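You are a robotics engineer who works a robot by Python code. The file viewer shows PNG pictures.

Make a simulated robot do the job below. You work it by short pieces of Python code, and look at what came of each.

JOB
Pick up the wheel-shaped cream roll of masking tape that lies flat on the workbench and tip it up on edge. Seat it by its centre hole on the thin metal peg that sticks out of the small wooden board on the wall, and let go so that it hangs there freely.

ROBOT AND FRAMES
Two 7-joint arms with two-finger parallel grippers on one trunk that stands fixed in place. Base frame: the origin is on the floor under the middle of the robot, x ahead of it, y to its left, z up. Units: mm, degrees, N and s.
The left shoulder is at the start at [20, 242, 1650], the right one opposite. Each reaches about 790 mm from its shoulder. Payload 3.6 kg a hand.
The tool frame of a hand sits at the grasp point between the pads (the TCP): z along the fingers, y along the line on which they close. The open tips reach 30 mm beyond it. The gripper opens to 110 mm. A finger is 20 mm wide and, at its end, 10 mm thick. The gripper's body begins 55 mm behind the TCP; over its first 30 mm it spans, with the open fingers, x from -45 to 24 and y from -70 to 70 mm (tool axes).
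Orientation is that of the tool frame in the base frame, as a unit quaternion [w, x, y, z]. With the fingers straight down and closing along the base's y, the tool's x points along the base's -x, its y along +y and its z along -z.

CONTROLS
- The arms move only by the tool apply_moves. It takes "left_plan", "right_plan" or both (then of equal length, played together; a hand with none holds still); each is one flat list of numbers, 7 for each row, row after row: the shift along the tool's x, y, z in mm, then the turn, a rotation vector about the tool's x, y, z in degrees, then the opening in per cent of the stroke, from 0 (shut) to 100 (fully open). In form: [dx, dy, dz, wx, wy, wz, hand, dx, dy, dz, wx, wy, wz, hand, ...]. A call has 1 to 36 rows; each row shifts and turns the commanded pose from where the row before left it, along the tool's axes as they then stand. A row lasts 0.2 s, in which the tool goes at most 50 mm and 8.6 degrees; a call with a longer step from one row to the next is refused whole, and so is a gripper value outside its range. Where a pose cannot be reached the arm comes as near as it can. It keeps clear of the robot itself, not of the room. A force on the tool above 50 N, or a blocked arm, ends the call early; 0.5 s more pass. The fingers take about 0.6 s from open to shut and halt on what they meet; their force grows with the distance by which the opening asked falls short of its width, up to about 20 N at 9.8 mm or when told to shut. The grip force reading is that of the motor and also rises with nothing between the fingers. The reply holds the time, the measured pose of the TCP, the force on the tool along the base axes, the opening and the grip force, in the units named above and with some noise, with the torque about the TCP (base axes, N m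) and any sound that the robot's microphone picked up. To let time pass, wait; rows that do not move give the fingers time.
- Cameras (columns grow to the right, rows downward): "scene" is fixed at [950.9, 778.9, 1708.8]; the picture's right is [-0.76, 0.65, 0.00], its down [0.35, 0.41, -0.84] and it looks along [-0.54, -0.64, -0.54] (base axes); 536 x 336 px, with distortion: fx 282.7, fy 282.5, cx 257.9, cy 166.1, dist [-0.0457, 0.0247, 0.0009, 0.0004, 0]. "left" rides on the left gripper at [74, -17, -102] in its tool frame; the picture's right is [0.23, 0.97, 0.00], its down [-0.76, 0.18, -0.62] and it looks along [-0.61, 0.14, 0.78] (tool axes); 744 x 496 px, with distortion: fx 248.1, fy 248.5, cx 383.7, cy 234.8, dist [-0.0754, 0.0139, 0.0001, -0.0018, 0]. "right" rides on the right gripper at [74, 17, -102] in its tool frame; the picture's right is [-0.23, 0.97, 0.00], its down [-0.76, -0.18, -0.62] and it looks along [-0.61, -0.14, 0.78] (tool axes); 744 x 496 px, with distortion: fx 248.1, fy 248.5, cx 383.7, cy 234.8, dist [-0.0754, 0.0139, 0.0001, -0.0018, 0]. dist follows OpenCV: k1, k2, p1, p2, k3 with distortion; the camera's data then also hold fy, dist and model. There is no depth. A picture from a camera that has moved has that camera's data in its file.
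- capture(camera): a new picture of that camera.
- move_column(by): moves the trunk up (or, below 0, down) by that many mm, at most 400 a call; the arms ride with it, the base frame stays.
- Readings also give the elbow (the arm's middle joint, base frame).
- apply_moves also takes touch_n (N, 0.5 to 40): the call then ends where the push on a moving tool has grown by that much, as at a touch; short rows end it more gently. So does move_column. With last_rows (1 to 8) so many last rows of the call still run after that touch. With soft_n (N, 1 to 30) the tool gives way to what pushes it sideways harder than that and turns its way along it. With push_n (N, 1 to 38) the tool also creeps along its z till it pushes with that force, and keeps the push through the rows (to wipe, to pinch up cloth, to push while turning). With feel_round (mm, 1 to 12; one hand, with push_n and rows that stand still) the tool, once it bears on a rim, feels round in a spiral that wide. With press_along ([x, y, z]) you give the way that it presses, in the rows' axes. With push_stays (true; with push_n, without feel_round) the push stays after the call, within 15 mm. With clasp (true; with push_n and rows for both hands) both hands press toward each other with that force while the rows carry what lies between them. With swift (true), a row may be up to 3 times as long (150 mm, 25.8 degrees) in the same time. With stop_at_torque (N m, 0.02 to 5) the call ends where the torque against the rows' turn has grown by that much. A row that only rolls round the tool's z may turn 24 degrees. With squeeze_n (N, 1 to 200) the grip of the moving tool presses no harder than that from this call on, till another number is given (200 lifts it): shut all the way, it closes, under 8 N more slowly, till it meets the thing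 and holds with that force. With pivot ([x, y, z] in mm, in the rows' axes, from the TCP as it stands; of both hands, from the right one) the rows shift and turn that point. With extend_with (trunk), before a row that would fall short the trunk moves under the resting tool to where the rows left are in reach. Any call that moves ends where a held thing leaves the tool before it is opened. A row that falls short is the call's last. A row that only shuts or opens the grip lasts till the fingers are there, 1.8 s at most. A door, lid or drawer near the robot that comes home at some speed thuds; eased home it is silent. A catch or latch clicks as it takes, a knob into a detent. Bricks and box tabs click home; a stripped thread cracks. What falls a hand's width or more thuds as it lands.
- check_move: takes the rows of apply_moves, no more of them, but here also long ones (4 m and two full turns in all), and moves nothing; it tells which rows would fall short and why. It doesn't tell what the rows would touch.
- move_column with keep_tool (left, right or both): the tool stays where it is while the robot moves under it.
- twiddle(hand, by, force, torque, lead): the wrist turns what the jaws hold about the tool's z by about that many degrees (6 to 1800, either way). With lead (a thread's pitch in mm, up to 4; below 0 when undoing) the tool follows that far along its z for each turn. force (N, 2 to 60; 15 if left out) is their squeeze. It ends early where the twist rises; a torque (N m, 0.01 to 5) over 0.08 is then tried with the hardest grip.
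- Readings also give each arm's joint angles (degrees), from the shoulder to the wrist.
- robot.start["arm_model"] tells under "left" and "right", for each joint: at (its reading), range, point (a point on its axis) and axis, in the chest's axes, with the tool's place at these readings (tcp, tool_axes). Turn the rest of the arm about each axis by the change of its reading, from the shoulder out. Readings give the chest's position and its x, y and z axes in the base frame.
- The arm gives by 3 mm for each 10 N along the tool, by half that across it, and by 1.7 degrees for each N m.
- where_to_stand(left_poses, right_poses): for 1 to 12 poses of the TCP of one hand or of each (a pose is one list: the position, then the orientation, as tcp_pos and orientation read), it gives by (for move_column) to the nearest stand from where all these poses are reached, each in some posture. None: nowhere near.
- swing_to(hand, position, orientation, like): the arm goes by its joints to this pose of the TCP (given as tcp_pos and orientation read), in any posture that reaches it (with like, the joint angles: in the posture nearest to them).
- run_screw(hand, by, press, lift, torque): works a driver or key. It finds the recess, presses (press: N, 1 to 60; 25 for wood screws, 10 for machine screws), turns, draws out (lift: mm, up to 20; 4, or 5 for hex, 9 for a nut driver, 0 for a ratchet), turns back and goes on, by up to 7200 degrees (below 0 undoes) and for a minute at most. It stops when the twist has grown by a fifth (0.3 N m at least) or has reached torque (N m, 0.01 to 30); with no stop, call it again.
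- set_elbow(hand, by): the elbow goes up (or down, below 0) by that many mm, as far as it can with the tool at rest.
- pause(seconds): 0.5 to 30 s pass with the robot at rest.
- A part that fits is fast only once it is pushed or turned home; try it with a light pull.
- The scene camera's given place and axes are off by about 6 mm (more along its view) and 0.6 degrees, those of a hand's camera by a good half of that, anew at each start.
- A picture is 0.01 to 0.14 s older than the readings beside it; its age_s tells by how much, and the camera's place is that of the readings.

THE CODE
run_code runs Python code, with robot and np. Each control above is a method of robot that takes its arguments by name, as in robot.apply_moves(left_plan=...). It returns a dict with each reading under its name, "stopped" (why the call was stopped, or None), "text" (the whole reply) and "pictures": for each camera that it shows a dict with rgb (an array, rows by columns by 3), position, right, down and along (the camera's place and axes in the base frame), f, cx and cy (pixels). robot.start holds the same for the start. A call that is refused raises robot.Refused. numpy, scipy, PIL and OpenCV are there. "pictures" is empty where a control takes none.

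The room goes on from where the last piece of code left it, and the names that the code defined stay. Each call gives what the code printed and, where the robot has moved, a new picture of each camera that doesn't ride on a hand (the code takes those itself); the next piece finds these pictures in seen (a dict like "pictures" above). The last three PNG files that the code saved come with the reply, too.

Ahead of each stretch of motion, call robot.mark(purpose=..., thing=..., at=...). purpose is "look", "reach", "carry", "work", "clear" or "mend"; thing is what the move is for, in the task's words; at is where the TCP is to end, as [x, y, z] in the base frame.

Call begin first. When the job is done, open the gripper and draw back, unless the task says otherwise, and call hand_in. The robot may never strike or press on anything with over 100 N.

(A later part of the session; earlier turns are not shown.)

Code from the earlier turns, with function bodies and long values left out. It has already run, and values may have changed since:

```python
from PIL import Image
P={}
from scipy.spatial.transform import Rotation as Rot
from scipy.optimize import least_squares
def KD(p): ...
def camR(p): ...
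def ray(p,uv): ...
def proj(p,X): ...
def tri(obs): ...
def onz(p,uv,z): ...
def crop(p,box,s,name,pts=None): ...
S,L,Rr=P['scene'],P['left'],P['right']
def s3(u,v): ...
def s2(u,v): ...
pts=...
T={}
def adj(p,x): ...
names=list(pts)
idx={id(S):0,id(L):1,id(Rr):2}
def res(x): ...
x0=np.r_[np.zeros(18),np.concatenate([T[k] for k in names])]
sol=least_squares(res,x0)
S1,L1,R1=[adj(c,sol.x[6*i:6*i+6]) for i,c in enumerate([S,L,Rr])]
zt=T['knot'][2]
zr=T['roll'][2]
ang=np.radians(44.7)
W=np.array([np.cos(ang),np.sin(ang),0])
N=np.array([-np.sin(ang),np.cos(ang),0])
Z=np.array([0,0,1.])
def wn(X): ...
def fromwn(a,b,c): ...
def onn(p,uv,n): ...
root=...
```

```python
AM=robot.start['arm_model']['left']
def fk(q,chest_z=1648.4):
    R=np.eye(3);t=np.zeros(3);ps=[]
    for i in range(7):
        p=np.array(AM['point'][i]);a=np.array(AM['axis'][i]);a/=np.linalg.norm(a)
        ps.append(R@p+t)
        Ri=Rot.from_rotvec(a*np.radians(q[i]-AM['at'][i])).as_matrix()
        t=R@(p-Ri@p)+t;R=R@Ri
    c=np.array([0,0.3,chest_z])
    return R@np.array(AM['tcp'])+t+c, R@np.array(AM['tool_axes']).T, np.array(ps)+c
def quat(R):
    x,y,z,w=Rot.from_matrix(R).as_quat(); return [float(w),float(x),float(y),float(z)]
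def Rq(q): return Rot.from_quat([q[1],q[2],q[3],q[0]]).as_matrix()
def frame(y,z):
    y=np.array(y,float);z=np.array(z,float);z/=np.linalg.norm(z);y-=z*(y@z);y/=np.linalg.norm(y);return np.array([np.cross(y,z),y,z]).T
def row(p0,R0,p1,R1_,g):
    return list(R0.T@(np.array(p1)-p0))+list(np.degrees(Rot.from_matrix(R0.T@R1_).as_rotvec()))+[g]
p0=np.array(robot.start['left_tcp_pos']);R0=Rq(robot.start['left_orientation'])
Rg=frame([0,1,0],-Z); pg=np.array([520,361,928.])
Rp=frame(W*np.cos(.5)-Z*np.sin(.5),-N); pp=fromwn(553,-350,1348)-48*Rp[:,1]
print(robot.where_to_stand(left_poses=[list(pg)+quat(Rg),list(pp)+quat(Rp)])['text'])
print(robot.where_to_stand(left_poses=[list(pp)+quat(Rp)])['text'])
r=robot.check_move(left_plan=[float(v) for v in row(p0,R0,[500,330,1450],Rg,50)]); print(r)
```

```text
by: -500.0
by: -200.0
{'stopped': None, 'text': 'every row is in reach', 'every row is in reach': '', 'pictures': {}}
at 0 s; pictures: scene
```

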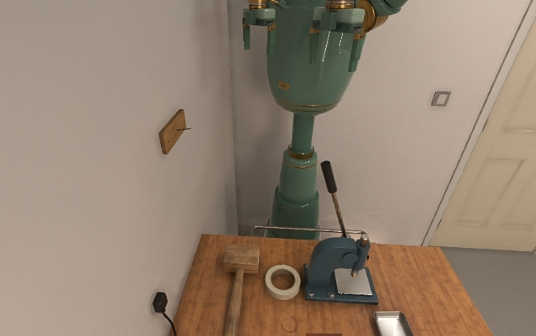

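```python
RNG=np.array(AM['range'])
def swivel(ps):
    s,e,w=ps[1],ps[3],ps[5]; d=(w-s)/np.linalg.norm(w-s); up=Z-d*(d@Z);up/=np.linalg.norm(up); lf=np.cross(up,d)
    v=e-s; return np.degrees(np.arctan2(v@lf,v@up))
def ik(p,R,cz,q0,sw=None):
    def f(q):
        t,Rt,ps=fk(q,cz)
        r=np.r_[t-p,5*np.degrees(Rot.from_matrix(R.T@Rt).as_rotvec())]
        return np.r_[r,0.5*(swivel(ps)-sw)] if sw is not None else np.r_[r,0.02*(q-q0)]
    s=least_squares(f,np.clip(q0,RNG[:,0]+.1,RNG[:,1]-.1),bounds=(RNG[:,0],RNG[:,1]))
    return s.x,np.linalg.norm(s.fun[:6])
lv=[T['levertop']+(T['leverlow']-T['levertop'])*t for t in np.linspace(0,3,40)]; lv=np.array(lv)
def segd(a,b,Pp):
    d=b-a;t=np.clip((Pp-a)@d/(d@d),0,1);return np.min(np.linalg.norm(Pp-a-t[:,None]*d,axis=1))
def clear(q,cz):
    t,R,ps=fk(q,cz); return [round(segd(a,b,lv)) for a,b in [(ps[1],ps[3]),(ps[3],ps[4]),(ps[4],ps[5]),(ps[5],t)]]
q0=np.array(AM['at']); print('swivel now',swivel(fk(q0)[2]))
C=T['roll'].copy()
for phi in (135,90,45,0,-45,-135):
    u=np.array([np.cos(np.radians(phi)),np.sin(np.radians(phi)),0])
    sgn=1 if phi>-10 else -1
    Rg=frame(u,-Z); pg=C-sgn*48*u; pg[2]=928
    print('phi',phi,pg,wn(pg),robot.where_to_stand(left_poses=[list(pg)+quat(Rg)])['text'])
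    for dz in(-350,-420,-500):
        for sw in(20,45,70):
            qq=q0.copy(); qq[6]=((30+phi-90+180)%360)-180
            q,e=ik(pg,Rg,1648.4+dz,qq,sw); print('   ',dz,sw,q,round(e,1),clear(q,1648.4+dz))
```

```text
swivel now 59.18050857458685
phi 135 [553.8 375.4 928. ] [ 657.7 -122.7  928. ] by: -600.0
    -350 20 [-66.  147.   15.   81.3 144.7 -39.   67.7] 87.6 [155, 69, 46, 122]
    -350 45 [-66.  147.   15.2  81.3 144.3 -39.2  68.2] 87.6 [155, 69, 47, 122]
    -350 70 [-66.  147.   15.4  81.4 144.  -39.4  68.6] 87.7 [155, 69, 47, 123]
    -420 20 [-66.  147.   21.   74.  148.9 -52.9  69.8] 45.8 [142, 60, 52, 158]
    -420 45 [-66.  147.   21.2  74.  148.6 -53.1  70.2] 45.8 [142, 60, 52, 158]
    -420 70 [-66.  147.   21.5  74.1 148.3 -53.3  70.6] 45.9 [142, 60, 53, 159]
    -500 20 [-66.  147.   30.4  64.1 152.8 -72.4  74.5] 11.1 [134, 62, 61, 193]
    -500 45 [-66.  147.   30.7  64.1 152.5 -72.7  74.8] 11.1 [134, 62, 61, 193]
    -500 70 [-66.  147.   31.   64.2 152.2 -72.9  75.2] 11.2 [134, 62, 62, 194]
phi 90 [519.9 361.3 928. ] [ 623.7 -108.8  928. ] by: -500.0
    -350 20 [-66.  147.   15.   85.4 140.8 -37.7  27. ] 67.6 [155, 73, 56, 125]
    -350 45 [-66.  147.   15.2  85.4 140.4 -37.9  27.5] 67.6 [155, 73, 56, 126]
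    -350 70 [-66.  147.   15.4  85.4 140.1 -38.1  27.9] 67.7 [155, 73, 56, 127]
    -420 20 [-66.  147.   21.5  78.1 145.9 -52.3  28.9] 23.3 [142, 65, 60, 163]
    -420 45 [-66.  147.   21.7  78.2 145.6 -52.6  29.3] 23.3 [142, 65, 61, 163]
    -420 70 [-66.  147.   22.   78.2 145.4 -52.8  29.7] 23.4 [142, 65, 61, 164]
    -500 20 [-61.  147.   25.5  74.  151.7 -67.3  31.9] 1.3 [143, 69, 68, 184]
    -500 45 [-63.6 143.7  32.7  73.7 146.1 -71.7  36.6] 0.0 [140, 64, 62, 186]
    -500 70 [-66.  140.2  39.8  74.5 140.7 -75.7  40.9] 2.3 [139, 59, 56, 184]
phi 45 [485.9 375.4 928. ] [609.4 -75.  928. ] by: -400.0
    -350 20 [-66.  147.   11.7  87.3 141.7 -35.3 -20.2] 46.3 [156, 75, 55, 115]
    -350 45 [-66.  147.   12.   87.3 141.3 -35.5 -19.7] 46.4 [156, 75, 56, 116]
    -350 70 [-66.  147.   12.2  87.4 140.9 -35.7 -19.2] 46.4 [156, 75, 56, 117]
    -420 20 [-65.7 147.   17.7  80.  147.6 -50.5 -18.6] 0.6 [142, 65, 59, 152]
    -420 45 [-66.  144.8  20.8  80.7 143.5 -52.3 -15.3] 2.5 [144, 64, 55, 151]
    -420 70 [-66.  142.6  23.4  82.  139.7 -53.8 -12.3] 6.4 [148, 65, 53, 148]
    -500 20 [-53.6 147.   15.2  83.8 153.4 -59.2 -17.3] 0.6 [161, 78, 66, 153]
    -500 45 [-57.6 139.1  27.9  83.7 142.1 -67.8  -7.1] 0.0 [160, 71, 55, 153]
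    -500 70 [-66.  130.9  46.   83.9 132.2 -79.7   2.5] 0.8 [161, 68, 46, 152]
phi 0 [471.9 409.3 928. ] [623.3 -40.9 928. ] by: -400.0
    -350 20 [-66.  147.    6.6  85.5 149.5 -33.6 -75. ] 37.1 [156, 74, 42, 93]
    -350 45 [-66.  147.    6.9  85.6 149.  -33.8 -74.4] 37.1 [156, 74, 43, 94]
    -350 70 [-66.  147.    7.1  85.6 148.5 -34.  -73.7] 37.1 [156, 74, 43, 95]
    -420 20 [-62.9 147.    9.5  80.8 154.7 -46.6 -73.4] 0.2 [149, 65, 45, 122]
    -420 45 [-66.  137.9  23.3  81.2 138.5 -55.3 -60.6] 1.2 [159, 68, 34, 121]
    -420 70 [-66.  135.9  25.6  82.4 135.5 -56.7 -58.2] 5.0 [164, 73, 32, 118]
    -500 20 [-50.6 147.    7.2  84.6 158.6 -55.9 -71.1] 0.3 [169, 80, 50, 122]
    -500 45 [-54.9 135.3  24.3  84.5 141.7 -67.5 -56.1] 0.0 [175, 80, 37, 122]
    -500 70 [-66.  125.2  47.5  84.7 130.2 -82.4 -44.6] 0.5 [180, 83, 30, 122]
phi -45 [553.8 375.4 928. ] [ 657.7 -122.7  928. ] by: -600.0
    -350 20 [ -66.   147.    15.    81.3  144.7  -39.  -112.3] 87.7 [155, 69, 46, 122]
    -350 45 [ -66.   147.    15.2   81.3  144.3  -39.2 -111.8] 87.7 [155, 69, 47, 122]
    -350 70 [ -66.   147.    15.4   81.4  144.   -39.4 -111.4] 87.7 [155, 69, 47, 123]
    -420 20 [ -66.   147.    21.    74.   148.9  -52.9 -110.2] 45.9 [142, 60, 52, 158]
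    -420 45 [ -66.   147.    21.3   74.   148.6  -53.1 -109.8] 45.9 [142, 60, 52, 158]
    -420 70 [ -66.   147.    21.5   74.1  148.3  -53.3 -109.4] 46.0 [142, 60, 53, 159]
    -500 20 [ -66.   147.    30.5   64.1  152.8  -72.4 -105.5] 11.2 [134, 62, 61, 193]
    -500 45 [ -66.   147.    30.7   64.1  152.5  -72.7 -105.2] 11.2 [134, 62, 61, 193]
    -500 70 [ -66.   147.    31.    64.2  152.2  -72.9 -104.8] 11.3 [134, 62, 62, 194]
phi -135 [485.9 375.4 928. ] [609.4 -75.  928. ] by: -400.0
    -350 20 [-66.  147.   11.8  87.3 141.7 -35.3 159.8] 46.3 [156, 75, 55, 115]
    -350 45 [-66.  147.   12.   87.3 141.3 -35.5 160.3] 46.3 [156, 75, 56, 116]
    -350 70 [-66.  147.   12.2  87.4 140.9 -35.7 160.9] 46.4 [156, 75, 56, 117]
    -420 20 [-65.6 147.   17.7  80.  147.6 -50.5 161.4] 0.6 [142, 65, 59, 153]
    -420 45 [-66.  144.8  20.9  80.7 143.4 -52.3 164.8] 2.5 [144, 64, 56, 151]
    -420 70 [-66.  142.6  23.5  82.  139.6 -53.8 167.7] 6.4 [148, 65, 53, 148]
    -500 20 [-53.6 147.   15.2  83.8 153.4 -59.2 162.7] 0.6 [161, 78, 66, 153]
    -500 45 [-57.1 139.8  26.7  83.7 143.  -67.  172. ] 0.2 [160, 72, 55, 153]
    -500 70 [-57.9 138.7  28.4  83.1 142.4 -68.2 172. ] 3.3 [160, 70, 53, 152]
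at 0 s; pictures: scene
```

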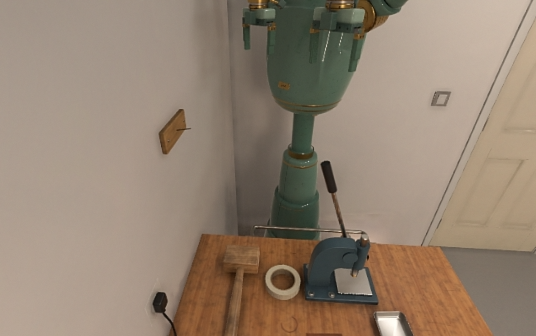

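```python
import time
for phi in (90,45,-135):
    u=np.array([np.cos(np.radians(phi)),np.sin(np.radians(phi)),0])
    sgn=1 if phi>-10 else -1
    Rg=frame(u,-Z); pg=C-sgn*48*u; pg[2]=928
    print('phi',phi)
    for dz in(-280,-380):
        for sw in(130,155,180):
          for q5,q6 in((10,80),(150,-80)):
            best=None
            for q7 in(-120,0,120):
                q,e=ik(pg,Rg,1648.4+dz,np.array([45,15,0,60,q5,q6,q7.]),sw)
                if best is None or e<best[1]: best=(q,e)
            q,e=best
            print('   ',dz,sw,q,round(e,1),clear(q,1648.4+dz))
    for dz in (250,300,350,400):
        print(dz,robot.check_move(left_plan=[float(v) for v in row(p0,R0,pg+Z*dz,Rg,50)])['text'])
Rf=frame([0,1,0],[1,0,0])
t=time.time()
for z in (1600,1300,1000):
    print(z,[(x,robot.where_to_stand(left_poses=[[x,242,z]+quat(Rf)])['text']) for x in(700,750,800,850,950)],time.time()-t)
```

```text
Traceback (most recent call last):
  File "code8", line 13
    q,e=ik(pg,Rg,1648.4+dz,np.array([45,15,0,60,q5,q6,q7.]),sw)
                                                         ^
SyntaxError: invalid syntax
at 0 s; pictures: none, as the robot has not moved
```

```python
import time
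for phi in (90,45,-135):
    u=np.array([np.cos(np.radians(phi)),np.sin(np.radians(phi)),0])
    sgn=1 if phi>-10 else -1
    Rg=frame(u,-Z); pg=C-sgn*48*u; pg[2]=928
    print('phi',phi)
    for dz in(-280,-380):
        for sw in(130,155,180):
          for q5,q6 in((10,80),(150,-80)):
            best=None
            for q7 in(-120,0,120):
                q,e=ik(pg,Rg,1648.4+dz,np.array([45.,15,0,60,q5,q6,q7]),sw)
                if best is None or e<best[1]: best=(q,e)
            q,e=best
            print('   ',dz,sw,q,round(e,1),clear(q,1648.4+dz))
    for dz in (250,300,350,400):
        print(dz,robot.check_move(left_plan=[float(v) for v in row(p0,R0,pg+Z*dz,Rg,50)])['text'])
Rf=frame([0,1,0],[1,0,0])
t=time.time()
for z in (1600,1300,1000):
    print(z,[(x,robot.where_to_stand(left_poses=[[x,242,z]+quat(Rf)])['text']) for x in(700,750,800,850,950)],time.time()-t)
```

```text
phi 90
    -280 130 [ 45.   27.2 -37.7  47.8  73.8 -97.3  35.2] 0.0 [180, 112, 104, 186]
    -280 130 [ 45.   27.2 -37.7  47.8  73.8 -97.3  35.2] 0.0 [180, 112, 104, 186]
    -280 155 [  40.5   18.5  -12.9   47.8   55.5 -105.1   30. ] 0.0 [204, 143, 129, 186]
    -280 155 [  40.5   18.5  -12.9   47.8   55.5 -105.1   30. ] 0.0 [204, 143, 129, 186]
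    -280 180 [  40.3    8.8   10.2   47.8   34.5 -107.9   21.1] 0.0 [231, 174, 151, 186]
    -280 180 [  40.3    8.8   10.2   47.8   34.5 -107.9   21.1] 0.0 [231, 174, 151, 186]
    -380 130 [  47.4   33.8  -35.6   65.6   88.1 -119.1   52.6] 0.0 [163, 99, 96, 186]
    -380 130 [  47.4   33.8  -35.6   65.6   88.1 -119.1   52.6] 0.0 [163, 99, 96, 186]
    -380 155 [  41.6   21.9  -11.4   65.6   73.5 -132.5   49.4] 0.0 [195, 139, 132, 186]
    -380 155 [  41.6   21.9  -11.4   65.6   73.5 -132.5   49.4] 0.0 [195, 139, 132, 186]
    -380 180 [  41.4    9.    10.1   65.6   52.5 -138.    39. ] 0.0 [237, 184, 162, 186]
    -380 180 [  41.4    9.    10.1   65.6   52.5 -138.    39. ] 0.0 [237, 184, 162, 186]
250 left hand would fall short: row 1 (row 1: joint 1, 2 at its end (1 is at the shoulder); short by 156.0 mm and 0.0 degrees; another posture of the arm reaches the last pose; with extend_with the robot looks for a place from which the rows are in reach)
300 left hand would fall short: row 1 (row 1: joint 1, 2 at its end (1 is at the shoulder); short by 115.0 mm and 0.0 degrees; another posture of the arm reaches the last pose; with extend_with the robot looks for a place from which the rows are in reach)
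350 left hand would fall short: row 1 (row 1: joint 1, 2 at its end (1 is at the shoulder); short by 76.0 mm and 0.0 degrees; another posture of the arm reaches the last pose; with extend_with the robot looks for a place from which the rows are in reach)
400 left hand would fall short: row 1 (row 1: joint 1, 2 at its end (1 is at the shoulder); short by 40.0 mm and 0.0 degrees; another posture of the arm reaches the last pose; with extend_with the robot looks for a place from which the rows are in reach)
phi 45
    -280 130 [ 86.9  -1.4 147.   61.   44.1  47.3  77.2] 1.5 [202, 159, 142, 154]
    -280 130 [  36.4   32.3  -32.2   61.2   75.  -102.5   -5.1] 0.0 [197, 116, 92, 153]
    -280 155 [ 86.9  -1.4 147.   61.   44.   47.3  77.2] 1.8 [202, 159, 142, 154]
    -280 155 [  31.7   20.9   -8.2   61.3   58.8 -112.4  -11.3] 0.0 [223, 148, 117, 153]
    -280 180 [ 86.9  -1.4 147.   61.   43.9  47.4  77.3] 2.0 [202, 159, 142, 154]
    -280 180 [  32.3    8.7   13.5   61.3   38.7 -116.1  -22.3] 0.0 [253, 183, 136, 153]
    -380 130 [ 103.3   -3.9  147.    76.  -114.1  -50.7  -79.9] 2.4 [215, 167, 143, 152]
    -380 130 [  39.8   38.2  -30.    76.3   90.9 -123.6   11.9] 0.0 [178, 101, 86, 153]
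    -380 155 [ 103.3   -3.9  147.    75.9 -114.1  -50.7  -79.9] 2.7 [215, 167, 143, 152]
    -380 155 [  34.4   24.1   -7.    76.3   79.4 -140.3    9.8] 0.0 [208, 140, 119, 153]
    -380 180 [ 103.3   -3.8  147.    75.9 -114.2  -50.8  -79.9] 3.1 [214, 166, 143, 151]
    -380 180 [  35.2    9.4   13.    76.3   59.9 -147.7   -1.1] 0.0 [250, 185, 143, 153]
250 left hand would fall short: row 1 (row 1: joint 1, 2 at its end (1 is at the shoulder); short by 135.0 mm and 14.0 degrees; another posture of the arm reaches the last pose; with extend_with the robot looks for a place from which the rows are in reach)
300 left hand would fall short: row 1 (row 1: joint 1, 2 at its end (1 is at the shoulder); short by 92.0 mm and 11.0 degrees; another posture of the arm reaches the last pose; with extend_with the robot looks for a place from which the rows are in reach)
350 left hand would fall short: row 1 (row 1: joint 1, 2 at its end (1 is at the shoulder); short by 51.0 mm and 6.0 degrees; another posture of the arm reaches the last pose; with extend_with the robot looks for a place from which the rows are in reach)
400 left hand would fall short: row 1 (row 1: joint 1, 2 at its end (1 is at the shoulder); short by 13.0 mm and 2.0 degrees; another posture of the arm reaches the last pose; with extend_with the robot looks for a place from which the rows are in reach)
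phi -135
    -280 130 [  86.9   -1.5  147.    61.1   44.1   47.3 -102.8] 1.5 [202, 159, 142, 154]
    -280 130 [  34.7   28.7  -24.1   60.1   69.9 -105.4  172. ] 3.7 [204, 125, 99, 153]
    -280 155 [  31.7   20.9   -8.2   61.3   58.9 -112.5  168.7] 0.0 [223, 148, 117, 153]
    -280 155 [  31.7   20.9   -8.2   61.3   58.9 -112.5  168.7] 0.0 [223, 148, 117, 153]
    -280 180 [  32.3    8.7   13.5   61.3   38.8 -116.1  157.8] 0.0 [253, 183, 137, 153]
    -280 180 [  32.3    8.7   13.5   61.3   38.8 -116.1  157.8] 0.0 [253, 183, 137, 153]
    -380 130 [ 103.3   -4.   147.    76.    39.3   50.6 -106.6] 2.4 [215, 167, 144, 152]
    -380 130 [  39.8   38.2  -30.    76.3   90.9 -123.7 -168.1] 0.0 [178, 101, 87, 153]
    -380 155 [ 103.3   -3.9  147.    76.    39.2   50.7 -106.6] 2.7 [215, 167, 143, 152]
    -380 155 [  34.3   24.1   -7.    76.3   79.5 -140.3 -170.2] 0.0 [208, 140, 119, 153]
    -380 180 [ 103.3   -3.9  147.    76.    39.2   50.8 -106.6] 3.1 [215, 167, 143, 151]
    -380 180 [  34.    16.6    3.2   77.    72.7 -147.7 -172. ] 4.0 [229, 163, 134, 153]
250 left hand would fall short: row 1 (row 1: joint 1, 2 at its end (1 is at the shoulder); short by 135.0 mm and 42.0 degrees; another posture of the arm reaches the last pose; with extend_with the robot looks for a place from which the rows are in reach)
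300 left hand would fall short: row 1 (row 1: joint 1, 2 at its end (1 is at the shoulder); short by 92.0 mm and 32.0 degrees; another posture of the arm reaches the last pose; with extend_with the robot looks for a place from which the rows are in reach)
350 left hand would fall short: row 1 (row 1: joint 1, 2 at its end (1 is at the shoulder); short by 50.0 mm and 20.0 degrees; another posture of the arm reaches the last pose; with extend_with the robot looks for a place from which the rows are in reach)
400 left hand would fall short: row 1 (row 1: joint 1, 2 at its end (1 is at the shoulder); short by 12.0 mm and 5.0 degrees; another posture of the arm reaches the last pose; with extend_with the robot looks for a place from which the rows are in reach)
1600 [(700, 'by: 0.0'), (750, 'by: 0.0'), (800, 'by: None'), (850, 'by: None'), (950, 'by: None')] 0.6763761043548584
1300 [(700, 'by: -300.0'), (750, 'by: -500.0'), (800, 'by: -500.0'), (850, 'by: None'), (950, 'by: None')] 1.3476591110229492
1000 [(700, 'by: -500.0'), (750, 'by: -600.0'), (800, 'by: -600.0'), (850, 'by: -700.0'), (950, 'by: None')] 2.0107779502868652
at 0 s; pictures: scene
```

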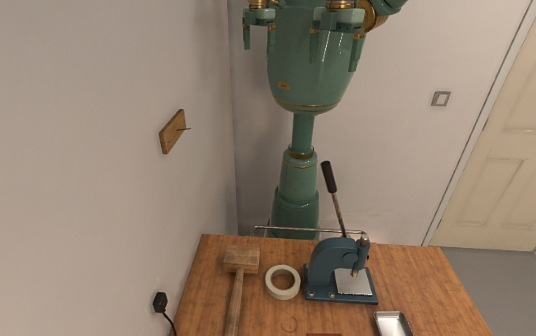

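```python
Rg=frame([0,1,0],-Z); pg=np.array([520,361,928.])
hp=np.array([[x,y,z] for x in(-45,30) for y in(-80,0,80) for z in(-55,-120)]+[[0,y,z] for y in(-65,65) for z in(30,0,-30)]+[[100,y,z] for y in(-45,10) for z in(-80,-125)])
def hclear(t,R):
    H=t+hp@R.T; return round(float(np.min(np.linalg.norm(H[:,None]-lv[None],axis=2))))
for zend in(1300,1350,1400):
  for sw in(135,150):
    q,e=ik([520,361,zend],Rg,1648.4,np.array([45,27,-38,60,74,-100,35.]),sw)
    print(zend,sw,q,round(e,1))
    for s in np.linspace(0,1,9)[1:]:
        qq=q0+(q-q0)*s;t,R,ps=fk(qq); print('    ',t,'tilt',round(np.degrees(np.arccos(-R[2,2].clip(-1,1)))),hclear(t,R),ps[3])
print('peg poses')
for a in(0,20,45):
    Rp=frame(W*np.cos(np.radians(a))-Z*np.sin(np.radians(a)),-N); pp=fromwn(553,-345,1348)-48*Rp[:,1]
    for sw in(120,150):
        q,e=ik(pp,Rp,1348.4,np.array([60,27,-38,90,74,-10,35.]),sw);print(a,sw,q,round(e,1),clear(q,1348.4))
```

```text
1300 135 [  45.4   31.2  -30.5   64.6   84.1 -120.4   51. ] 0.0
     [ 354.5  412.7 1574.1] tilt 8 227 [  59.1  523.1 1780.8]
     [ 369.9  475.1 1554.7] tilt 13 206 [  45.5  545.6 1720.9]
     [ 381.9  519.4 1513.5] tilt 15 166 [  47.6  553.7 1657.3]
     [ 397.6  537.7 1457.6] tilt 15 118 [  65.6  547.2 1596.2]
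     [ 420.7  527.  1398.3] tilt 13 66 [  97.4  526.4 1543.3]
     [ 450.9  489.5 1346.8] tilt 9 54 [ 139.3  492.2 1503.4]
     [ 485.4  431.4 1312.3] tilt 5 51 [ 186.3  446.3 1479.8]
     [ 520.  361. 1300.] tilt 0 78 [ 232.5  391.  1473.8]
1300 150 [  41.9   24.2  -16.    64.6   75.1 -128.2   48.9] 0.0
     [ 358.1  413.1 1578.3] tilt 9 231 [  59.6  524.8 1777. ]
     [ 376.   478.4 1563.4] tilt 15 212 [  46.6  547.3 1712.9]
     [ 389.   527.5 1525.2] tilt 18 177 [  49.5  553.7 1645.1]
     [ 404.4  550.7 1469.8] tilt 17 133 [  68.2  543.7 1580.2]
     [ 426.5  542.8 1408.1] tilt 14 83 [ 100.5  517.8 1524.4]
     [ 455.6  504.3 1352.8] tilt 10 60 [ 142.5  477.4 1482.7]
     [ 488.3  440.9 1314.6] tilt 5 54 [ 188.7  424.6 1458.6]
     [ 520.  361. 1300.] tilt 0 78 [ 232.9  362.2 1453.3]
1350 135 [  48.5   33.3  -30.3   69.7   93.3 -131.2   60. ] 0.0
     [ 349.2  409.9 1575.3] tilt 7 230 [  58.3  522.5 1782.4]
     [ 361.3  468.1 1558.6] tilt 11 211 [  44.3  544.9 1724. ]
     [ 372.3  508.5 1522.3] tilt 13 174 [  46.6  553.7 1662.1]
     [ 388.5  524.5 1473.6] tilt 13 129 [  65.3  548.3 1602.7]
     [ 413.2  514.2 1422.9] tilt 12 80 [  98.2  529.2 1551.8]
     [ 445.7  479.5 1380.5] tilt 9 59 [ 141.5  497.2 1514.2]
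     [ 482.8  426.2 1354.7] tilt 5 80 [ 190.   453.7 1493.1]
     [ 520.  361. 1350.] tilt 0 103 [ 237.7  400.8 1489.6]
1350 150 [  44.8   25.7  -15.9   69.7   86.3 -141.4   59.9] 0.0
     [ 351.9  410.4 1578.9] tilt 8 233 [  58.9  524.4 1778.2]
     [ 366.   471.1 1565.8] tilt 13 216 [  45.7  546.8 1715.3]
     [ 377.7  515.6 1531.8] tilt 15 182 [  49.   553.7 1648.9]
     [ 393.6  535.7 1483.3] tilt 15 139 [  68.7  544.7 1585.4]
     [ 417.5  527.7 1430.5] tilt 12 90 [ 102.5  520.2 1531.3]
     [ 449.1  492.2 1385. ] tilt 9 62 [ 146.3  481.5 1491.7]
     [ 484.9  434.2 1356.2] tilt 5 88 [ 194.2  430.6 1469.7]
     [ 520.  361. 1350.] tilt 0 103 [ 240.1  370.  1466.7]
1400 135 [  53.    34.8  -30.6   72.8  104.1 -142.3   69.8] 0.0
     [ 344.3  408.  1577.5] tilt 6 234 [  57.1  522.1 1783.7]
     [ 353.3  462.9 1563.7] tilt 10 219 [  42.7  544.4 1726.5]
     [ 362.9  500.1 1531.9] tilt 12 185 [  45.6  553.6 1665.8]
     [ 379.5  514.1 1489.5] tilt 12 144 [  65.6  549.1 1608.3]
     [ 405.8  503.6 1446.6] tilt 11 100 [ 100.5  531.2 1559.9]
     [ 440.6  471.  1412.9] tilt 9 81 [ 146.   500.6 1525.5]
     [ 480.2  421.4 1396. ] tilt 6 81 [ 196.6  458.9 1508.4]
     [ 520.  361. 1400.] tilt 0 111 [ 245.9  407.8 1509.4]
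1400 150 [  49.    27.   -16.2   72.8  101.4 -157.    74.5] 0.0
     [ 345.3  408.2 1580.6] tilt 6 236 [  57.8  524.  1779.3]
     [ 354.8  465.2 1569.6] tilt 10 223 [  44.4  546.5 1717.4]
     [ 364.4  505.5 1539.5] tilt 12 191 [  48.5  553.8 1652.1]
     [ 380.4  522.8 1497. ] tilt 12 151 [  69.9  545.5 1590.4]
     [ 406.   514.2 1452.4] tilt 10 106 [ 106.1  522.1 1538.6]
     [ 440.6  481.2 1416.3] tilt 8 80 [ 152.5  484.7 1502. ]
     [ 480.4  428.1 1397.1] tilt 5 86 [ 202.9  435.2 1483.9]
     [ 520.  361. 1400.] tilt 0 111 [ 250.6  376.1 1485.1]
peg poses
0 120 [ 63.   38.3 -50.4  95.   76.2 -25.9   6.4] 0.0 [144, 98, 98, 195]
0 150 [ 48.6  21.1 -21.8  95.1  77.4 -50.7  -3.2] 0.0 [180, 150, 150, 195]
20 120 [ 65.2  38.3 -50.4  94.4  78.1 -27.5  26.9] 0.0 [142, 94, 94, 196]
20 150 [ 51.   21.2 -21.7  94.4  78.  -52.3  18.4] 0.0 [174, 145, 145, 196]
45 120 [ 68.1  38.3 -50.6  91.8  83.6 -28.8  48.4] 0.0 [140, 88, 88, 195]
45 150 [ 54.1  21.6 -21.6  91.8  80.4 -53.6  43.1] 0.0 [167, 136, 135, 195]
at 0 s; pictures: none, as the robot has not moved
```

```python
def camclear(q):
    t,R,ps=fk(q); c=t+R@np.array([74,-17,-102.]); return round(segd(ps[4],ps[5],c[None]))
def swing_eval(q,cz=1648.4,qs=None):
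    qs=q0 if qs is None else qs
    a=fk(qs,cz)[0];b=fk(q,cz)[0];dev=0;hc=999;cc=999;ac=999;zmin=1e9
    for s in np.linspace(0,1,31):
        qq=qs+(q-qs)*s;t,R,ps=fk(qq,cz)
        dev=max(dev,segd(a,b,t[None]));hc=min(hc,hclear(t,R));cc=min(cc,camclear(qq));ac=min(ac,min(clear(qq,cz)));zmin=min(zmin,t[2])
    return dict(dev=round(dev),hand=hc,cam=cc,arm=ac,zmin=round(zmin))
print('now cam',camclear(q0))
for phi in(90,110):
    u=np.array([np.cos(np.radians(phi)),np.sin(np.radians(phi)),0]);Rg=frame(u,-Z);pg=C-48*u;pg[2]=928
    for dz in(-250,-280,-310,-350):
        for sw in(110,130,150):
            q,e=ik(pg,Rg,1648.4+dz,np.array([45,27,-38,60,74,-100,35.]),sw);print('grasp',phi,dz,sw,q,round(e,1),clear(q,1648.4+dz),camclear(q))
    for end in([520,320,1280],[520,290,1260],[480,280,1260],[440,250,1260],[560,330,1290],[570,300,1280]):
        for sw in(125,):
            q,e=ik(end,Rg,1648.4,np.array([45,27,-38,60,74,-100,35.]),sw);print(phi,end,sw,q,round(e,1),swing_eval(q))
```

```text
now cam 114
grasp 90 -250 110 [ 51.5  28.  -60.3  38.3  85.3 -82.5  30.2] 0.0 [170, 100, 94, 186] 110
grasp 90 -250 130 [ 46.2  23.9 -38.9  38.3  70.4 -89.4  28.5] 0.0 [184, 118, 109, 186] 106
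grasp 90 -250 150 [ 42.9  18.4 -18.8  38.3  55.  -94.5  24.9] 0.0 [199, 138, 125, 186] 101
grasp 90 -280 110 [ 51.7  32.3 -59.5  47.8  87.3 -88.6  36.8] 0.0 [164, 92, 86, 186] 108
grasp 90 -280 130 [ 45.   27.2 -37.7  47.8  73.8 -97.3  35.2] 0.0 [180, 112, 104, 186] 101
grasp 90 -280 150 [  41.1   20.3  -17.7   47.8   59.4 -103.9   31.3] 0.0 [199, 136, 124, 186] 94
grasp 90 -310 110 [ 52.7  35.6 -59.   54.7  90.  -94.1  42. ] 0.0 [159, 85, 80, 186] 105
grasp 90 -310 130 [  44.9   29.7  -36.8   54.7   77.6 -104.3   40.8] 0.0 [176, 107, 101, 186] 96
grasp 90 -310 150 [  40.5   21.8  -16.9   54.7   64.  -112.2   37. ] 0.0 [197, 135, 124, 186] 87
grasp 90 -350 110 [  54.9   38.9  -58.6   61.6   94.3 -100.8   47.9] 0.0 [152, 78, 75, 186] 102
grasp 90 -350 130 [  46.    32.2  -36.    61.7   83.4 -112.9   47.6] 0.0 [169, 102, 98, 186] 90
grasp 90 -350 150 [  41.1   23.4  -16.2   61.7   70.9 -122.6   44.6] 0.0 [192, 132, 125, 186] 78
90 [520, 320, 1280] 125 [  48.3   31.9  -44.2   65.2   87.  -111.6   54.7] 0.0 {'dev': 187, 'hand': 32, 'cam': 95, 'arm': 39, 'zmin': 1280}
90 [520, 290, 1260] 125 [  47.9   28.7  -46.8   63.7   84.3 -108.2   55.8] 0.0 {'dev': 195, 'hand': 19, 'cam': 99, 'arm': 32, 'zmin': 1259}
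90 [480, 280, 1260] 125 [  40.9   32.9  -44.5   78.1   86.  -113.2   64.8] 0.0 {'dev': 175, 'hand': 11, 'cam': 99, 'arm': 4, 'zmin': 1260}
90 [440, 250, 1260] 125 [  35.9   34.6  -45.1   90.2   87.3 -117.    75.2] 0.0 {'dev': 164, 'hand': 21, 'cam': 101, 'arm': 42, 'zmin': 1260}
90 [560, 330, 1290] 125 [  57.4   26.3  -47.5   47.3   85.3 -106.3   44.4] 0.0 {'dev': 212, 'hand': 41, 'cam': 96, 'arm': 75, 'zmin': 1284}
90 [570, 300, 1280] 125 [  59.3   21.5  -50.1   41.6   83.5 -102.8   43.7] 0.0 {'dev': 225, 'hand': 32, 'cam': 99, 'arm': 76, 'zmin': 1270}
grasp 110 -250 110 [ 56.7  20.7 -62.3  20.9  87.3 -78.3  40. ] 0.0 [175, 113, 109, 197] 114
grasp 110 -250 130 [ 53.8  18.6 -41.6  20.9  69.9 -82.2  39.1] 0.0 [180, 123, 117, 197] 112
grasp 110 -250 150 [ 51.9  15.6 -21.4  20.9  52.4 -85.1  37. ] 0.0 [187, 134, 127, 197] 110
grasp 110 -280 110 [ 55.4  28.  -61.2  37.2  88.1 -86.2  50.8] 0.0 [161, 95, 93, 197] 112
grasp 110 -280 130 [ 50.2  24.1 -39.8  37.3  72.9 -93.1  49.6] 0.0 [174, 112, 108, 197] 108
grasp 110 -280 150 [ 46.9  18.8 -19.6  37.3  57.2 -98.2  46.3] 0.0 [189, 132, 125, 197] 103
grasp 110 -310 110 [ 56.   32.  -60.6  46.   90.3 -92.1  57.1] 0.0 [154, 86, 84, 197] 111
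grasp 110 -310 130 [  49.4   27.1  -38.8   46.1   76.5 -100.8   56.1] 0.0 [169, 106, 103, 197] 105
grasp 110 -310 150 [  45.5   20.6  -18.6   46.1   61.8 -107.4   52.6] 0.0 [188, 131, 124, 197] 98
grasp 110 -350 110 [ 57.8  35.8 -60.2  54.1  94.2 -99.1  63.7] 0.0 [147, 79, 77, 197] 109
grasp 110 -350 130 [  50.    30.1  -37.9   54.1   81.9 -109.8   63.3] 0.0 [163, 101, 99, 197] 101
grasp 110 -350 150 [  45.4   22.4  -17.9   54.1   68.3 -118.1   60.2] 0.0 [185, 129, 124, 197] 91
110 [520, 320, 1280] 125 [  48.3   31.9  -44.2   65.2   87.  -111.6   74.7] 0.0 {'dev': 187, 'hand': 15, 'cam': 105, 'arm': 39, 'zmin': 1280}
110 [520, 290, 1260] 125 [  47.9   28.7  -46.8   63.7   84.3 -108.2   75.8] 0.0 {'dev': 195, 'hand': 5, 'cam': 108, 'arm': 32, 'zmin': 1259}
110 [480, 280, 1260] 125 [  40.9   33.   -44.5   78.1   86.  -113.2   84.8] 0.0 {'dev': 175, 'hand': 4, 'cam': 109, 'arm': 4, 'zmin': 1260}
110 [440, 250, 1260] 125 [  35.9   34.6  -45.1   90.2   87.3 -117.    95.2] 0.0 {'dev': 164, 'hand': 10, 'cam': 111, 'arm': 42, 'zmin': 1260}
110 [560, 330, 1290] 125 [  57.3   26.3  -47.5   47.3   85.3 -106.4   64.4] 0.0 {'dev': 212, 'hand': 51, 'cam': 104, 'arm': 75, 'zmin': 1284}
110 [570, 300, 1280] 125 [  59.3   21.5  -50.1   41.6   83.5 -102.8   63.7] 0.0 {'dev': 225, 'hand': 45, 'cam': 107, 'arm': 76, 'zmin': 1270}
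at 0 s; pictures: none, as the robot has not moved
```

```python
Rg=frame([0,1,0],-Z); pg=np.array([520,361,928.])
for end in([520,300,1420],[500,280,1420],[520,270,1420],[480,270,1420],[500,280,1400],[500,280,1440]):
    for sw in(125,140):
        q,e=ik(end,Rg,1648.4,np.array([45,27,-38,60,74,-100,35.]),sw)
        cl=[min(clear(q,1648.4-d)) for d in range(0,300,15)]
        hc=[hclear(np.array(end)-Z*d,Rg) for d in range(0,300,15)]
        print(end,sw,q,round(e,1),swing_eval(q),'descent',min(cl),min(hc))
```

```text
[520, 300, 1420] 125 [  60.2   35.3  -45.    77.3  112.1 -138.5   80.2] 0.0 {'dev': 160, 'hand': 50, 'cam': 82, 'arm': 88, 'zmin': 1405} descent 71 89
[520, 300, 1420] 140 [  53.8   28.1  -29.6   77.3  112.6 -156.2   88.1] 0.0 {'dev': 166, 'hand': 56, 'cam': 67, 'arm': 87, 'zmin': 1405} descent 87 89
[500, 280, 1420] 125 [  57.8   35.9  -44.5   84.5  115.8 -142.    88.3] 0.0 {'dev': 150, 'hand': 40, 'cam': 85, 'arm': 90, 'zmin': 1406} descent 83 89
[500, 280, 1420] 140 [  51.1   28.4  -29.9   84.5  121.5 -164.   100.6] 0.1 {'dev': 154, 'hand': 42, 'cam': 69, 'arm': 89, 'zmin': 1405} descent 100 89
[520, 270, 1420] 125 [  61.    32.6  -46.8   78.2  112.6 -139.    84.3] 0.0 {'dev': 161, 'hand': 38, 'cam': 85, 'arm': 86, 'zmin': 1401} descent 86 109
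[520, 270, 1420] 140 [  54.4   25.6  -31.6   78.2  113.6 -157.2   92.7] 0.0 {'dev': 166, 'hand': 42, 'cam': 70, 'arm': 84, 'zmin': 1401} descent 105 109
[480, 270, 1420] 125 [  55.4   37.1  -43.7   90.9  119.2 -145.2   94.9] 0.0 {'dev': 142, 'hand': 44, 'cam': 86, 'arm': 98, 'zmin': 1408} descent 92 88
[480, 270, 1420] 140 [  49.8   31.2  -32.5   90.8  126.1 -164.   106.4] 0.4 {'dev': 144, 'hand': 45, 'cam': 75, 'arm': 97, 'zmin': 1407} descent 104 88
[500, 280, 1400] 125 [  55.6   35.6  -44.5   83.9  111.2 -138.    84.5] 0.0 {'dev': 154, 'hand': 27, 'cam': 86, 'arm': 77, 'zmin': 1390} descent 85 89
[500, 280, 1400] 140 [  48.8   27.9  -29.4   83.9  113.  -156.9   92.9] 0.0 {'dev': 159, 'hand': 30, 'cam': 71, 'arm': 75, 'zmin': 1389} descent 103 89
[500, 280, 1440] 125 [  60.1   36.1  -44.7   84.9  120.7 -146.2   92.3] 0.0 {'dev': 146, 'hand': 54, 'cam': 83, 'arm': 104, 'zmin': 1422} descent 81 89
[500, 280, 1440] 140 [  54.9   30.8  -33.7   84.9  126.7 -164.   103.4] 0.4 {'dev': 149, 'hand': 55, 'cam': 72, 'arm': 103, 'zmin': 1421} descent 93 89
at 0 s; pictures: none, as the robot has not moved
```

```python
end=[528,268,1448]
q,e=ik(end,Rg,1648.4,np.array([45,27,-38,60,74,-100,35.]),127)
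print(q,e,swing_eval(q),min(min(clear(q,1648.4-d)) for d in range(0,300,10)))
def show(r):
    global last
    last=r
    q=np.array(r['left_joint angles']);cz=r['chest position'][2];t,R,ps=fk(q,cz)
    print('stopped',r['stopped'],'t',r['clock'],'tcp',r['left_tcp_pos'],'wn',wn(np.array(r['left_tcp_pos'])),r['left_orientation'])
    print(' q',q,'sw',round(swivel(ps)),'fk',t,'lever',clear(q,cz),'chest',r['chest position'],r['chest axes'][0])
    print(' F',r['left_wrist_force'],'T',r['left_ft_torque'],'w',r['left_gripper_width'],'g',r['left_grasp_force'],'| right',r['right_tcp_pos'],r['right_elbow'],r['right_wrist_force'])
    for k in r:
        if 'sound' in k or 'heard' in k: print(k,r[k])
robot.mark(purpose='reach',thing='roll of masking tape',at=[520,361,928])
try:
    r=robot.swing_to(hand='left',position=end,orientation=quat(Rg),like=[float(v) for v in q]); show(r); print(r['text'])
except robot.Refused as ex: print('refused',ex)
```

```text
[  64.2   30.9  -45.5   75.9  117.3 -145.4   88.3] 3.0740428138042983e-12 {'dev': 161, 'hand': 55, 'cam': 81, 'arm': 101, 'zmin': 1420} 86
stopped None t 3.2 tcp [529.8, 268.8, 1447.5] wn [ 565.7 -181.6 1447.5] [0.001, 0.001, 1.0, -0.001]
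 q [  65.5   32.1  -48.5   76.   116.8 -141.7   86.3] sw 124 fk [ 528.1  268.3 1446.8] lever [266, 255, 256, 230] chest [0.1, 0.4, 1648.3] [1.0, 0.0, 0.0007]
 F [0.1, -0.4, 0.4] T [-0.01, 0.05, -0.03] w 109.9 g 0.0 | right [285.3, 9.4, 1556.1] [228.9, -238.3, 1888.3] [-0.2, 0.0, 0.1]
clock: 3.2
left_tcp_pos: [529.8, 268.8, 1447.5]
left_orientation: [0.001, 0.001, 1.0, -0.001]
left_wrist_force: [0.1, -0.4, 0.4]
left_ft_torque: [-0.01, 0.05, -0.03]
left_gripper_width: 109.9
left_grasp_force: 0.0
left_joint angles: [65.5, 32.1, -48.5, 76.0, 116.8, -141.7, 86.3]
left_elbow: [280.7, 388.9, 1553.3]
right_tcp_pos: [285.3, 9.4, 1556.1]
right_orientation: [0.0, 0.0, 1.0, 0.0]
right_wrist_force: [-0.2, 0.0, 0.1]
right_ft_torque: [-0.01, 0.03, 0.01]
right_gripper_width: 109.8
right_grasp_force: 0.1
right_joint angles: [141.6, 3.8, -118.9, 113.5, 155.6, -66.8, 99.1]
right_elbow: [228.9, -238.3, 1888.3]
trunk travel left (down, up): [-763.0, 0.0]
chest position: [0.1, 0.4, 1648.3]
chest axes: [[1.0, 0.0, 0.0007], [0.0, 1.0, -0.0003], [-0.0007, 0.0003, 1.0]]
at 3 s; pictures: scene
```

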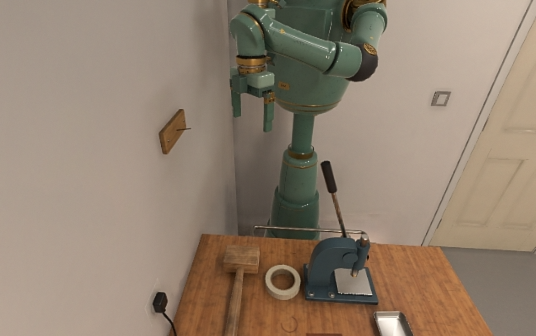

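```python
def cap(c):
    return robot.capture(camera=c)['pictures'][c]
def big(p,name,s=2):
    im=Image.fromarray(p['rgb']); im.resize((im.width*s,im.height*s),Image.BICUBIC).save(name)
L2=cap('left');S2=cap('scene');R2=cap('right')
big(L2,'b.png');big(R2,'c.png')
t,R,ps=fk(np.array(last['left_joint angles']))
line=[ps[4]+(ps[5]-ps[4])*s for s in np.linspace(-.5,1,7)]
print([(proj(S1,x)[0],round((x-S1['position'])@S1['along']/282.6,2)) for x in line])
crop(S2,(220,0,400,140),6,'a.png',proj(S1,np.array(line+list(ps)+[t,t+R@[0,55,30],t+R@[0,-55,30]])))
```

```text
[(array([361.1,  69.6]), np.float64(2.44)), (array([344.7,  63.1]), np.float64(2.39)), (array([327.5,  56.4]), np.float64(2.33)), (array([309.5,  49.5]), np.float64(2.28)), (array([290.5,  42.2]), np.float64(2.22)), (array([270.6,  34.6]), np.float64(2.17)), (array([249.6,  26.6]), np.float64(2.11))]
at 3 s; pictures: b.png, c.png, a.png
```

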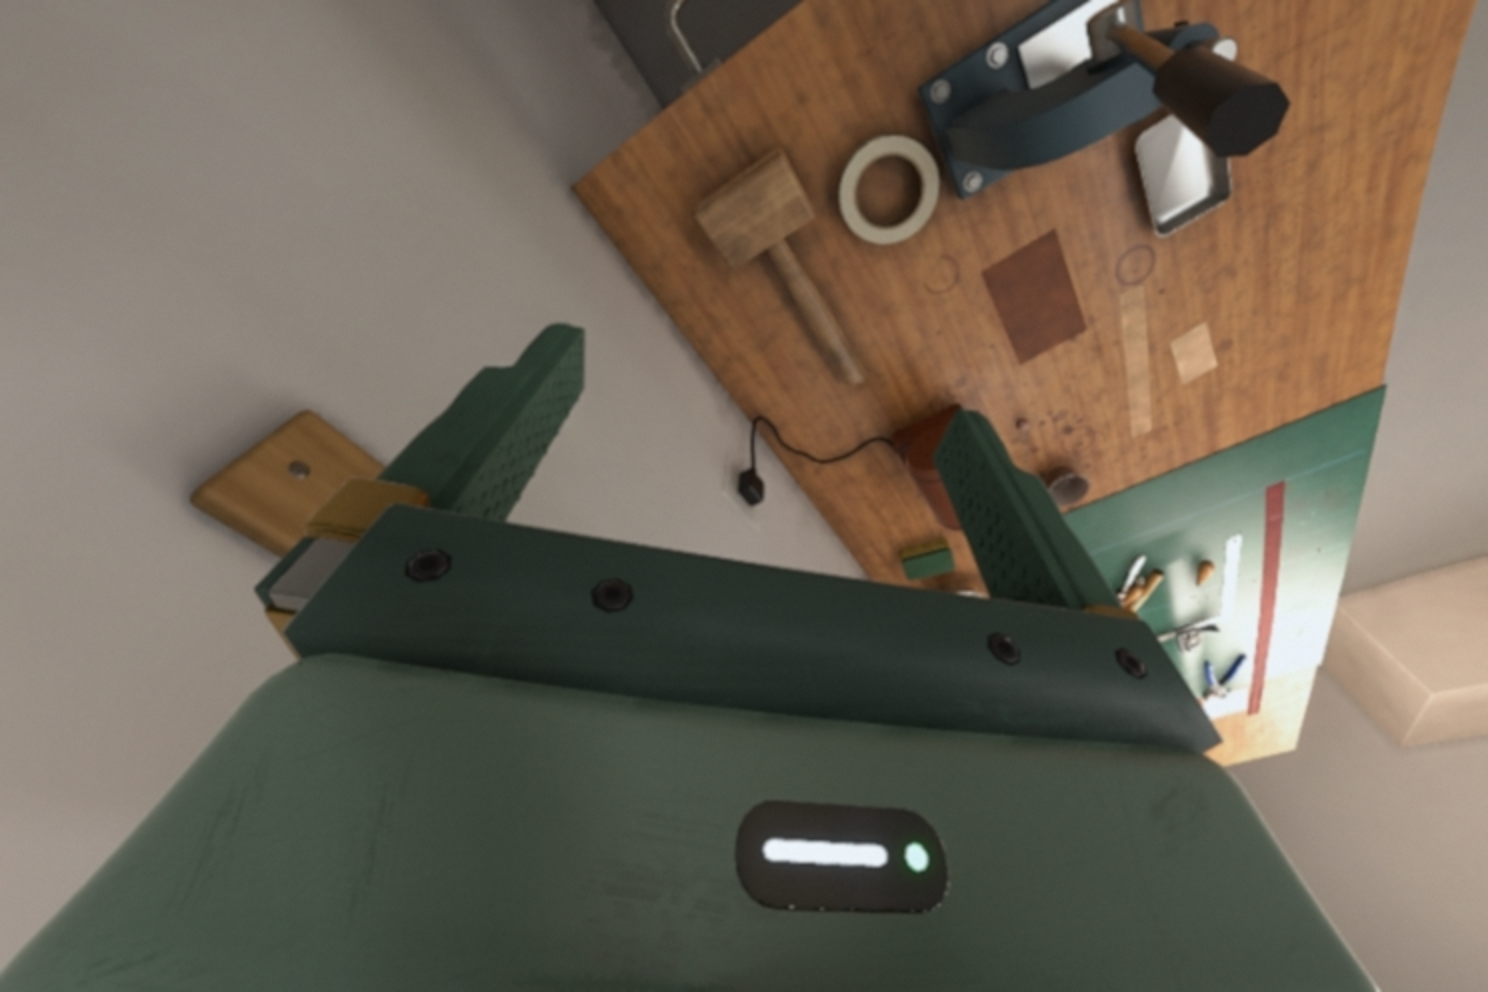

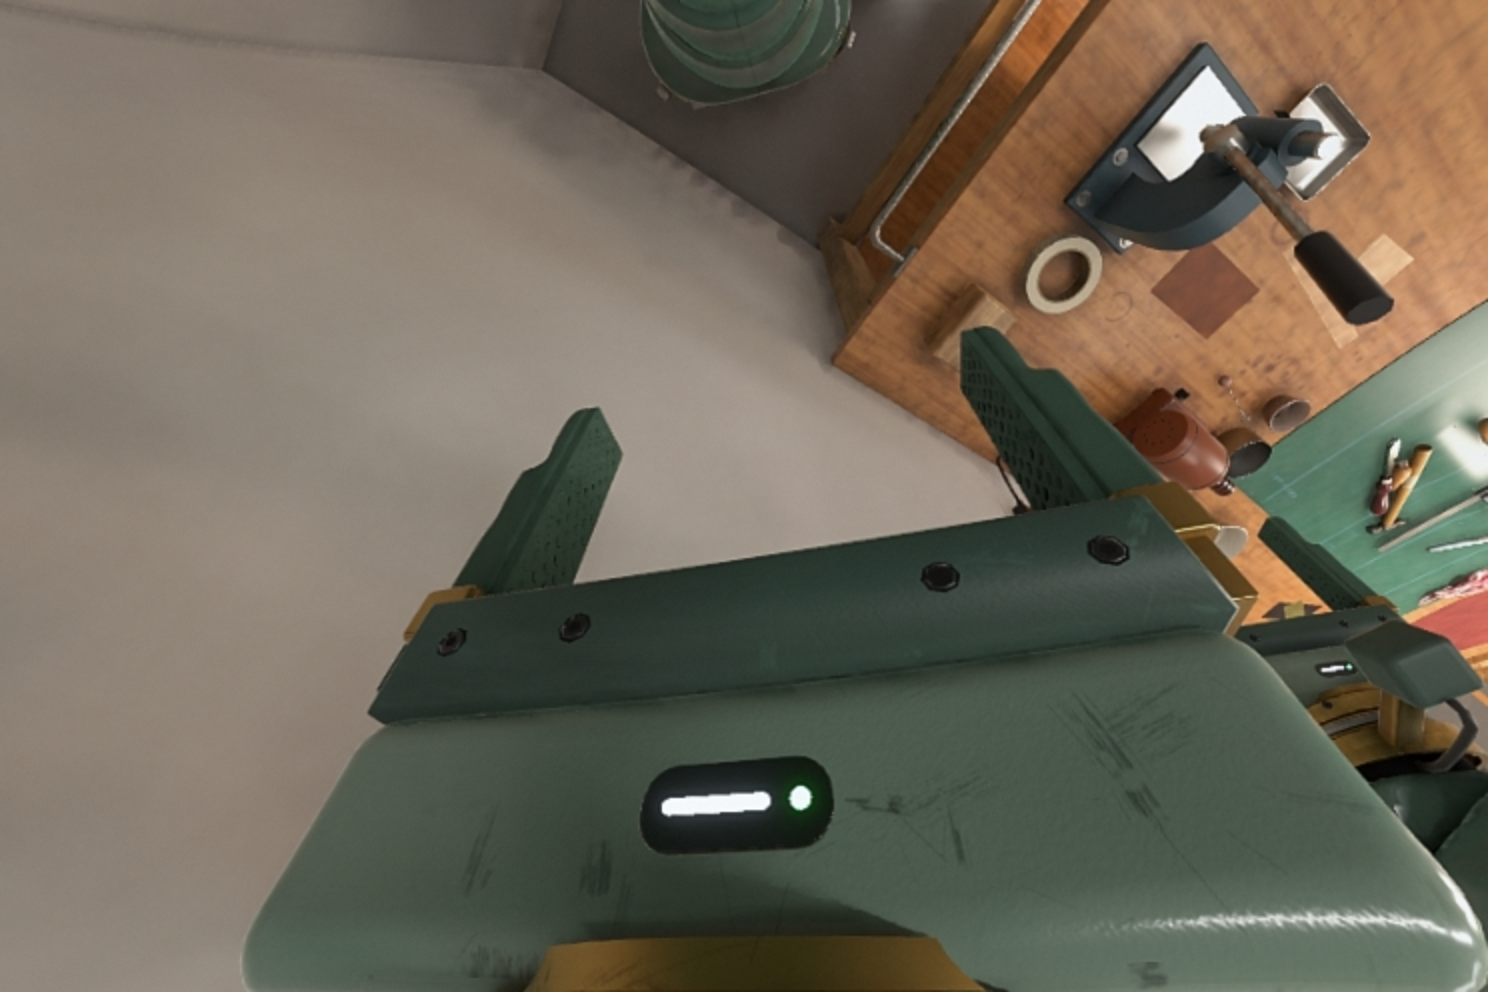

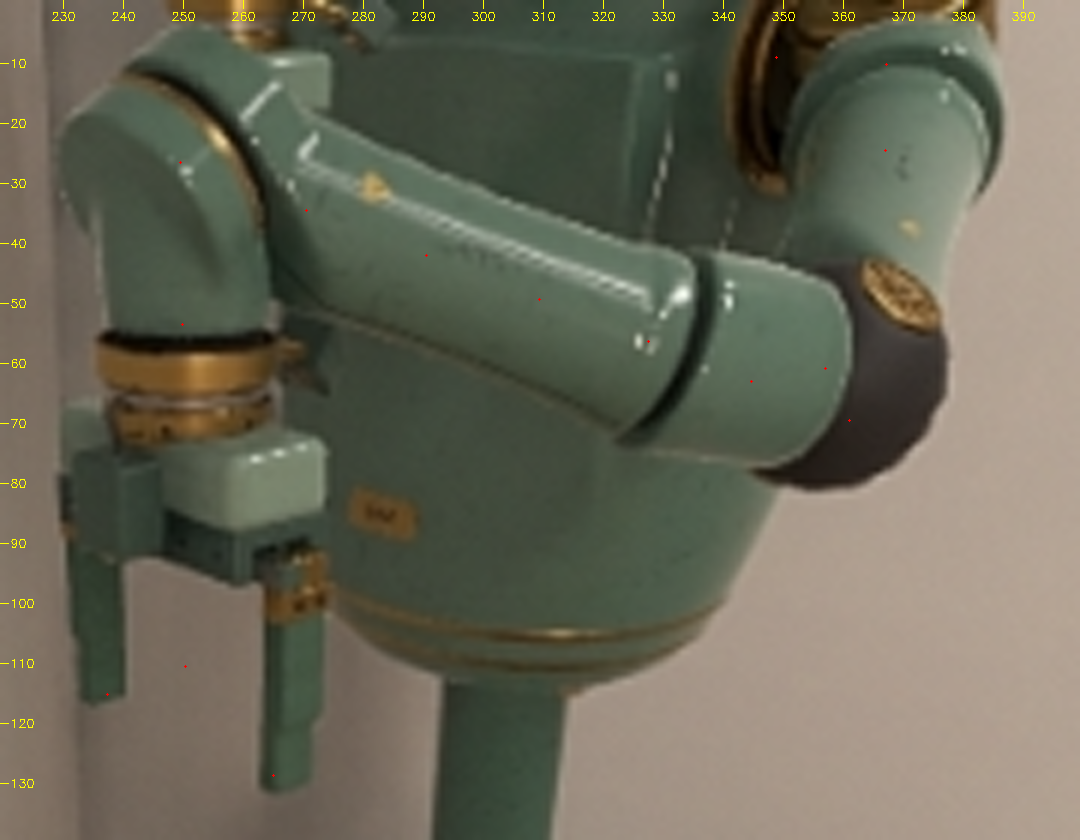

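```python
crop(L2,(85,195,205,285),9,'a.png')
crop(L2,(390,30,510,130),9,'b.png')
print('screw',[ (wn(x),e) for x,e in [tri([(S1,(183.2,120.3)),(L2,s2(298,470))])]])
print('lever',tri([(S1,s3(976,488)),(L1,s2(851,376)),(L2,s2(1250,118))]))
print('roll',tri([(S1,(282.4,279)),(L1,(389.7,151.7)),(L2,s2(888,191))]))
q=np.array(last['left_joint angles'])
print([(d,min(clear(q,1648.4-d))) for d in range(150,320,15)])
for pt in ([528,275,1120],[525,290,1080],[522,320,1040],[520,350,1000],[520,361,980],[520,361,928]):
    for sw in(110,124,140):
        qq,e=ik(pt,Rg,1648.4-280,q,sw); print(pt,sw,qq,clear(qq,1648.4-280))
```

```text
screw [(array([ 501.5, -379.9, 1388.7]), [2.0, 2.0])]
lever (array([ 416.9,  431.8, 1329. ]), [1.5, 0.9, 2.0])
roll (array([518.6, 408.3, 916.2]), [0.6, 1.8, 2.2])
[(150, 124), (165, 113), (180, 104), (195, 95), (210, 89), (225, 85), (240, 83), (255, 84), (270, 86), (285, 88), (300, 90), (315, 92)]
[528, 275, 1120] 110 [  68.7   36.7  -64.2   74.6  111.1 -120.    73.6] [140, 77, 76, 193]
[528, 275, 1120] 124 [  60.5   32.2  -48.2   74.6  107.4 -132.9   77.8] [145, 93, 93, 193]
[528, 275, 1120] 140 [  53.7   25.   -31.9   74.6  104.4 -148.5   82.8] [162, 118, 118, 193]
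[525, 290, 1080] 110 [  63.9   37.5  -63.2   73.   105.2 -114.2   67.7] [145, 78, 77, 187]
[525, 290, 1080] 124 [  55.9   32.9  -47.1   73.   100.3 -125.8   70.2] [153, 94, 94, 187]
[525, 290, 1080] 140 [  49.3   25.8  -30.7   73.    94.7 -138.7   72.2] [170, 119, 118, 187]
[522, 320, 1040] 110 [  59.1   38.6  -61.2   69.2   99.6 -108.    59.3] [153, 77, 72, 177]
[522, 320, 1040] 124 [  51.5   34.   -45.    69.2   93.5 -118.3   60.5] [161, 92, 88, 177]
[522, 320, 1040] 140 [  45.5   27.   -28.5   69.2   85.9 -129.1   60.4] [177, 115, 109, 177]
[520, 350, 1000] 110 [  55.2   38.4  -59.3   62.9   94.5 -101.4   50. ] [159, 77, 67, 169]
[520, 350, 1000] 124 [  48.4   34.   -43.1   62.9   87.2 -110.2   50.1] [168, 91, 81, 169]
[520, 350, 1000] 140 [  43.    27.5  -26.5   62.9   78.1 -119.1   48.7] [182, 111, 101, 169]
[520, 361, 980] 110 [ 53.8  37.5 -58.8  58.8  92.3 -97.9  45.4] [160, 78, 67, 169]
[520, 361, 980] 124 [  47.5   33.3  -42.8   58.8   84.3 -105.9   45.1] [169, 91, 81, 169]
[520, 361, 980] 140 [  42.6   27.1  -26.2   58.8   74.5 -113.9   43.3] [183, 111, 99, 169]
[520, 361, 928] 110 [ 51.7  32.3 -59.5  47.8  87.3 -88.6  36.8] [164, 92, 86, 186]
[520, 361, 928] 124 [ 46.8  28.9 -44.1  47.8  77.9 -94.9  35.9] [175, 105, 99, 186]
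[520, 361, 928] 140 [  42.7   23.9  -27.5   47.8   66.8 -100.9   33.6] [189, 124, 114, 186]
at 3 s; pictures: a.png, b.png
```

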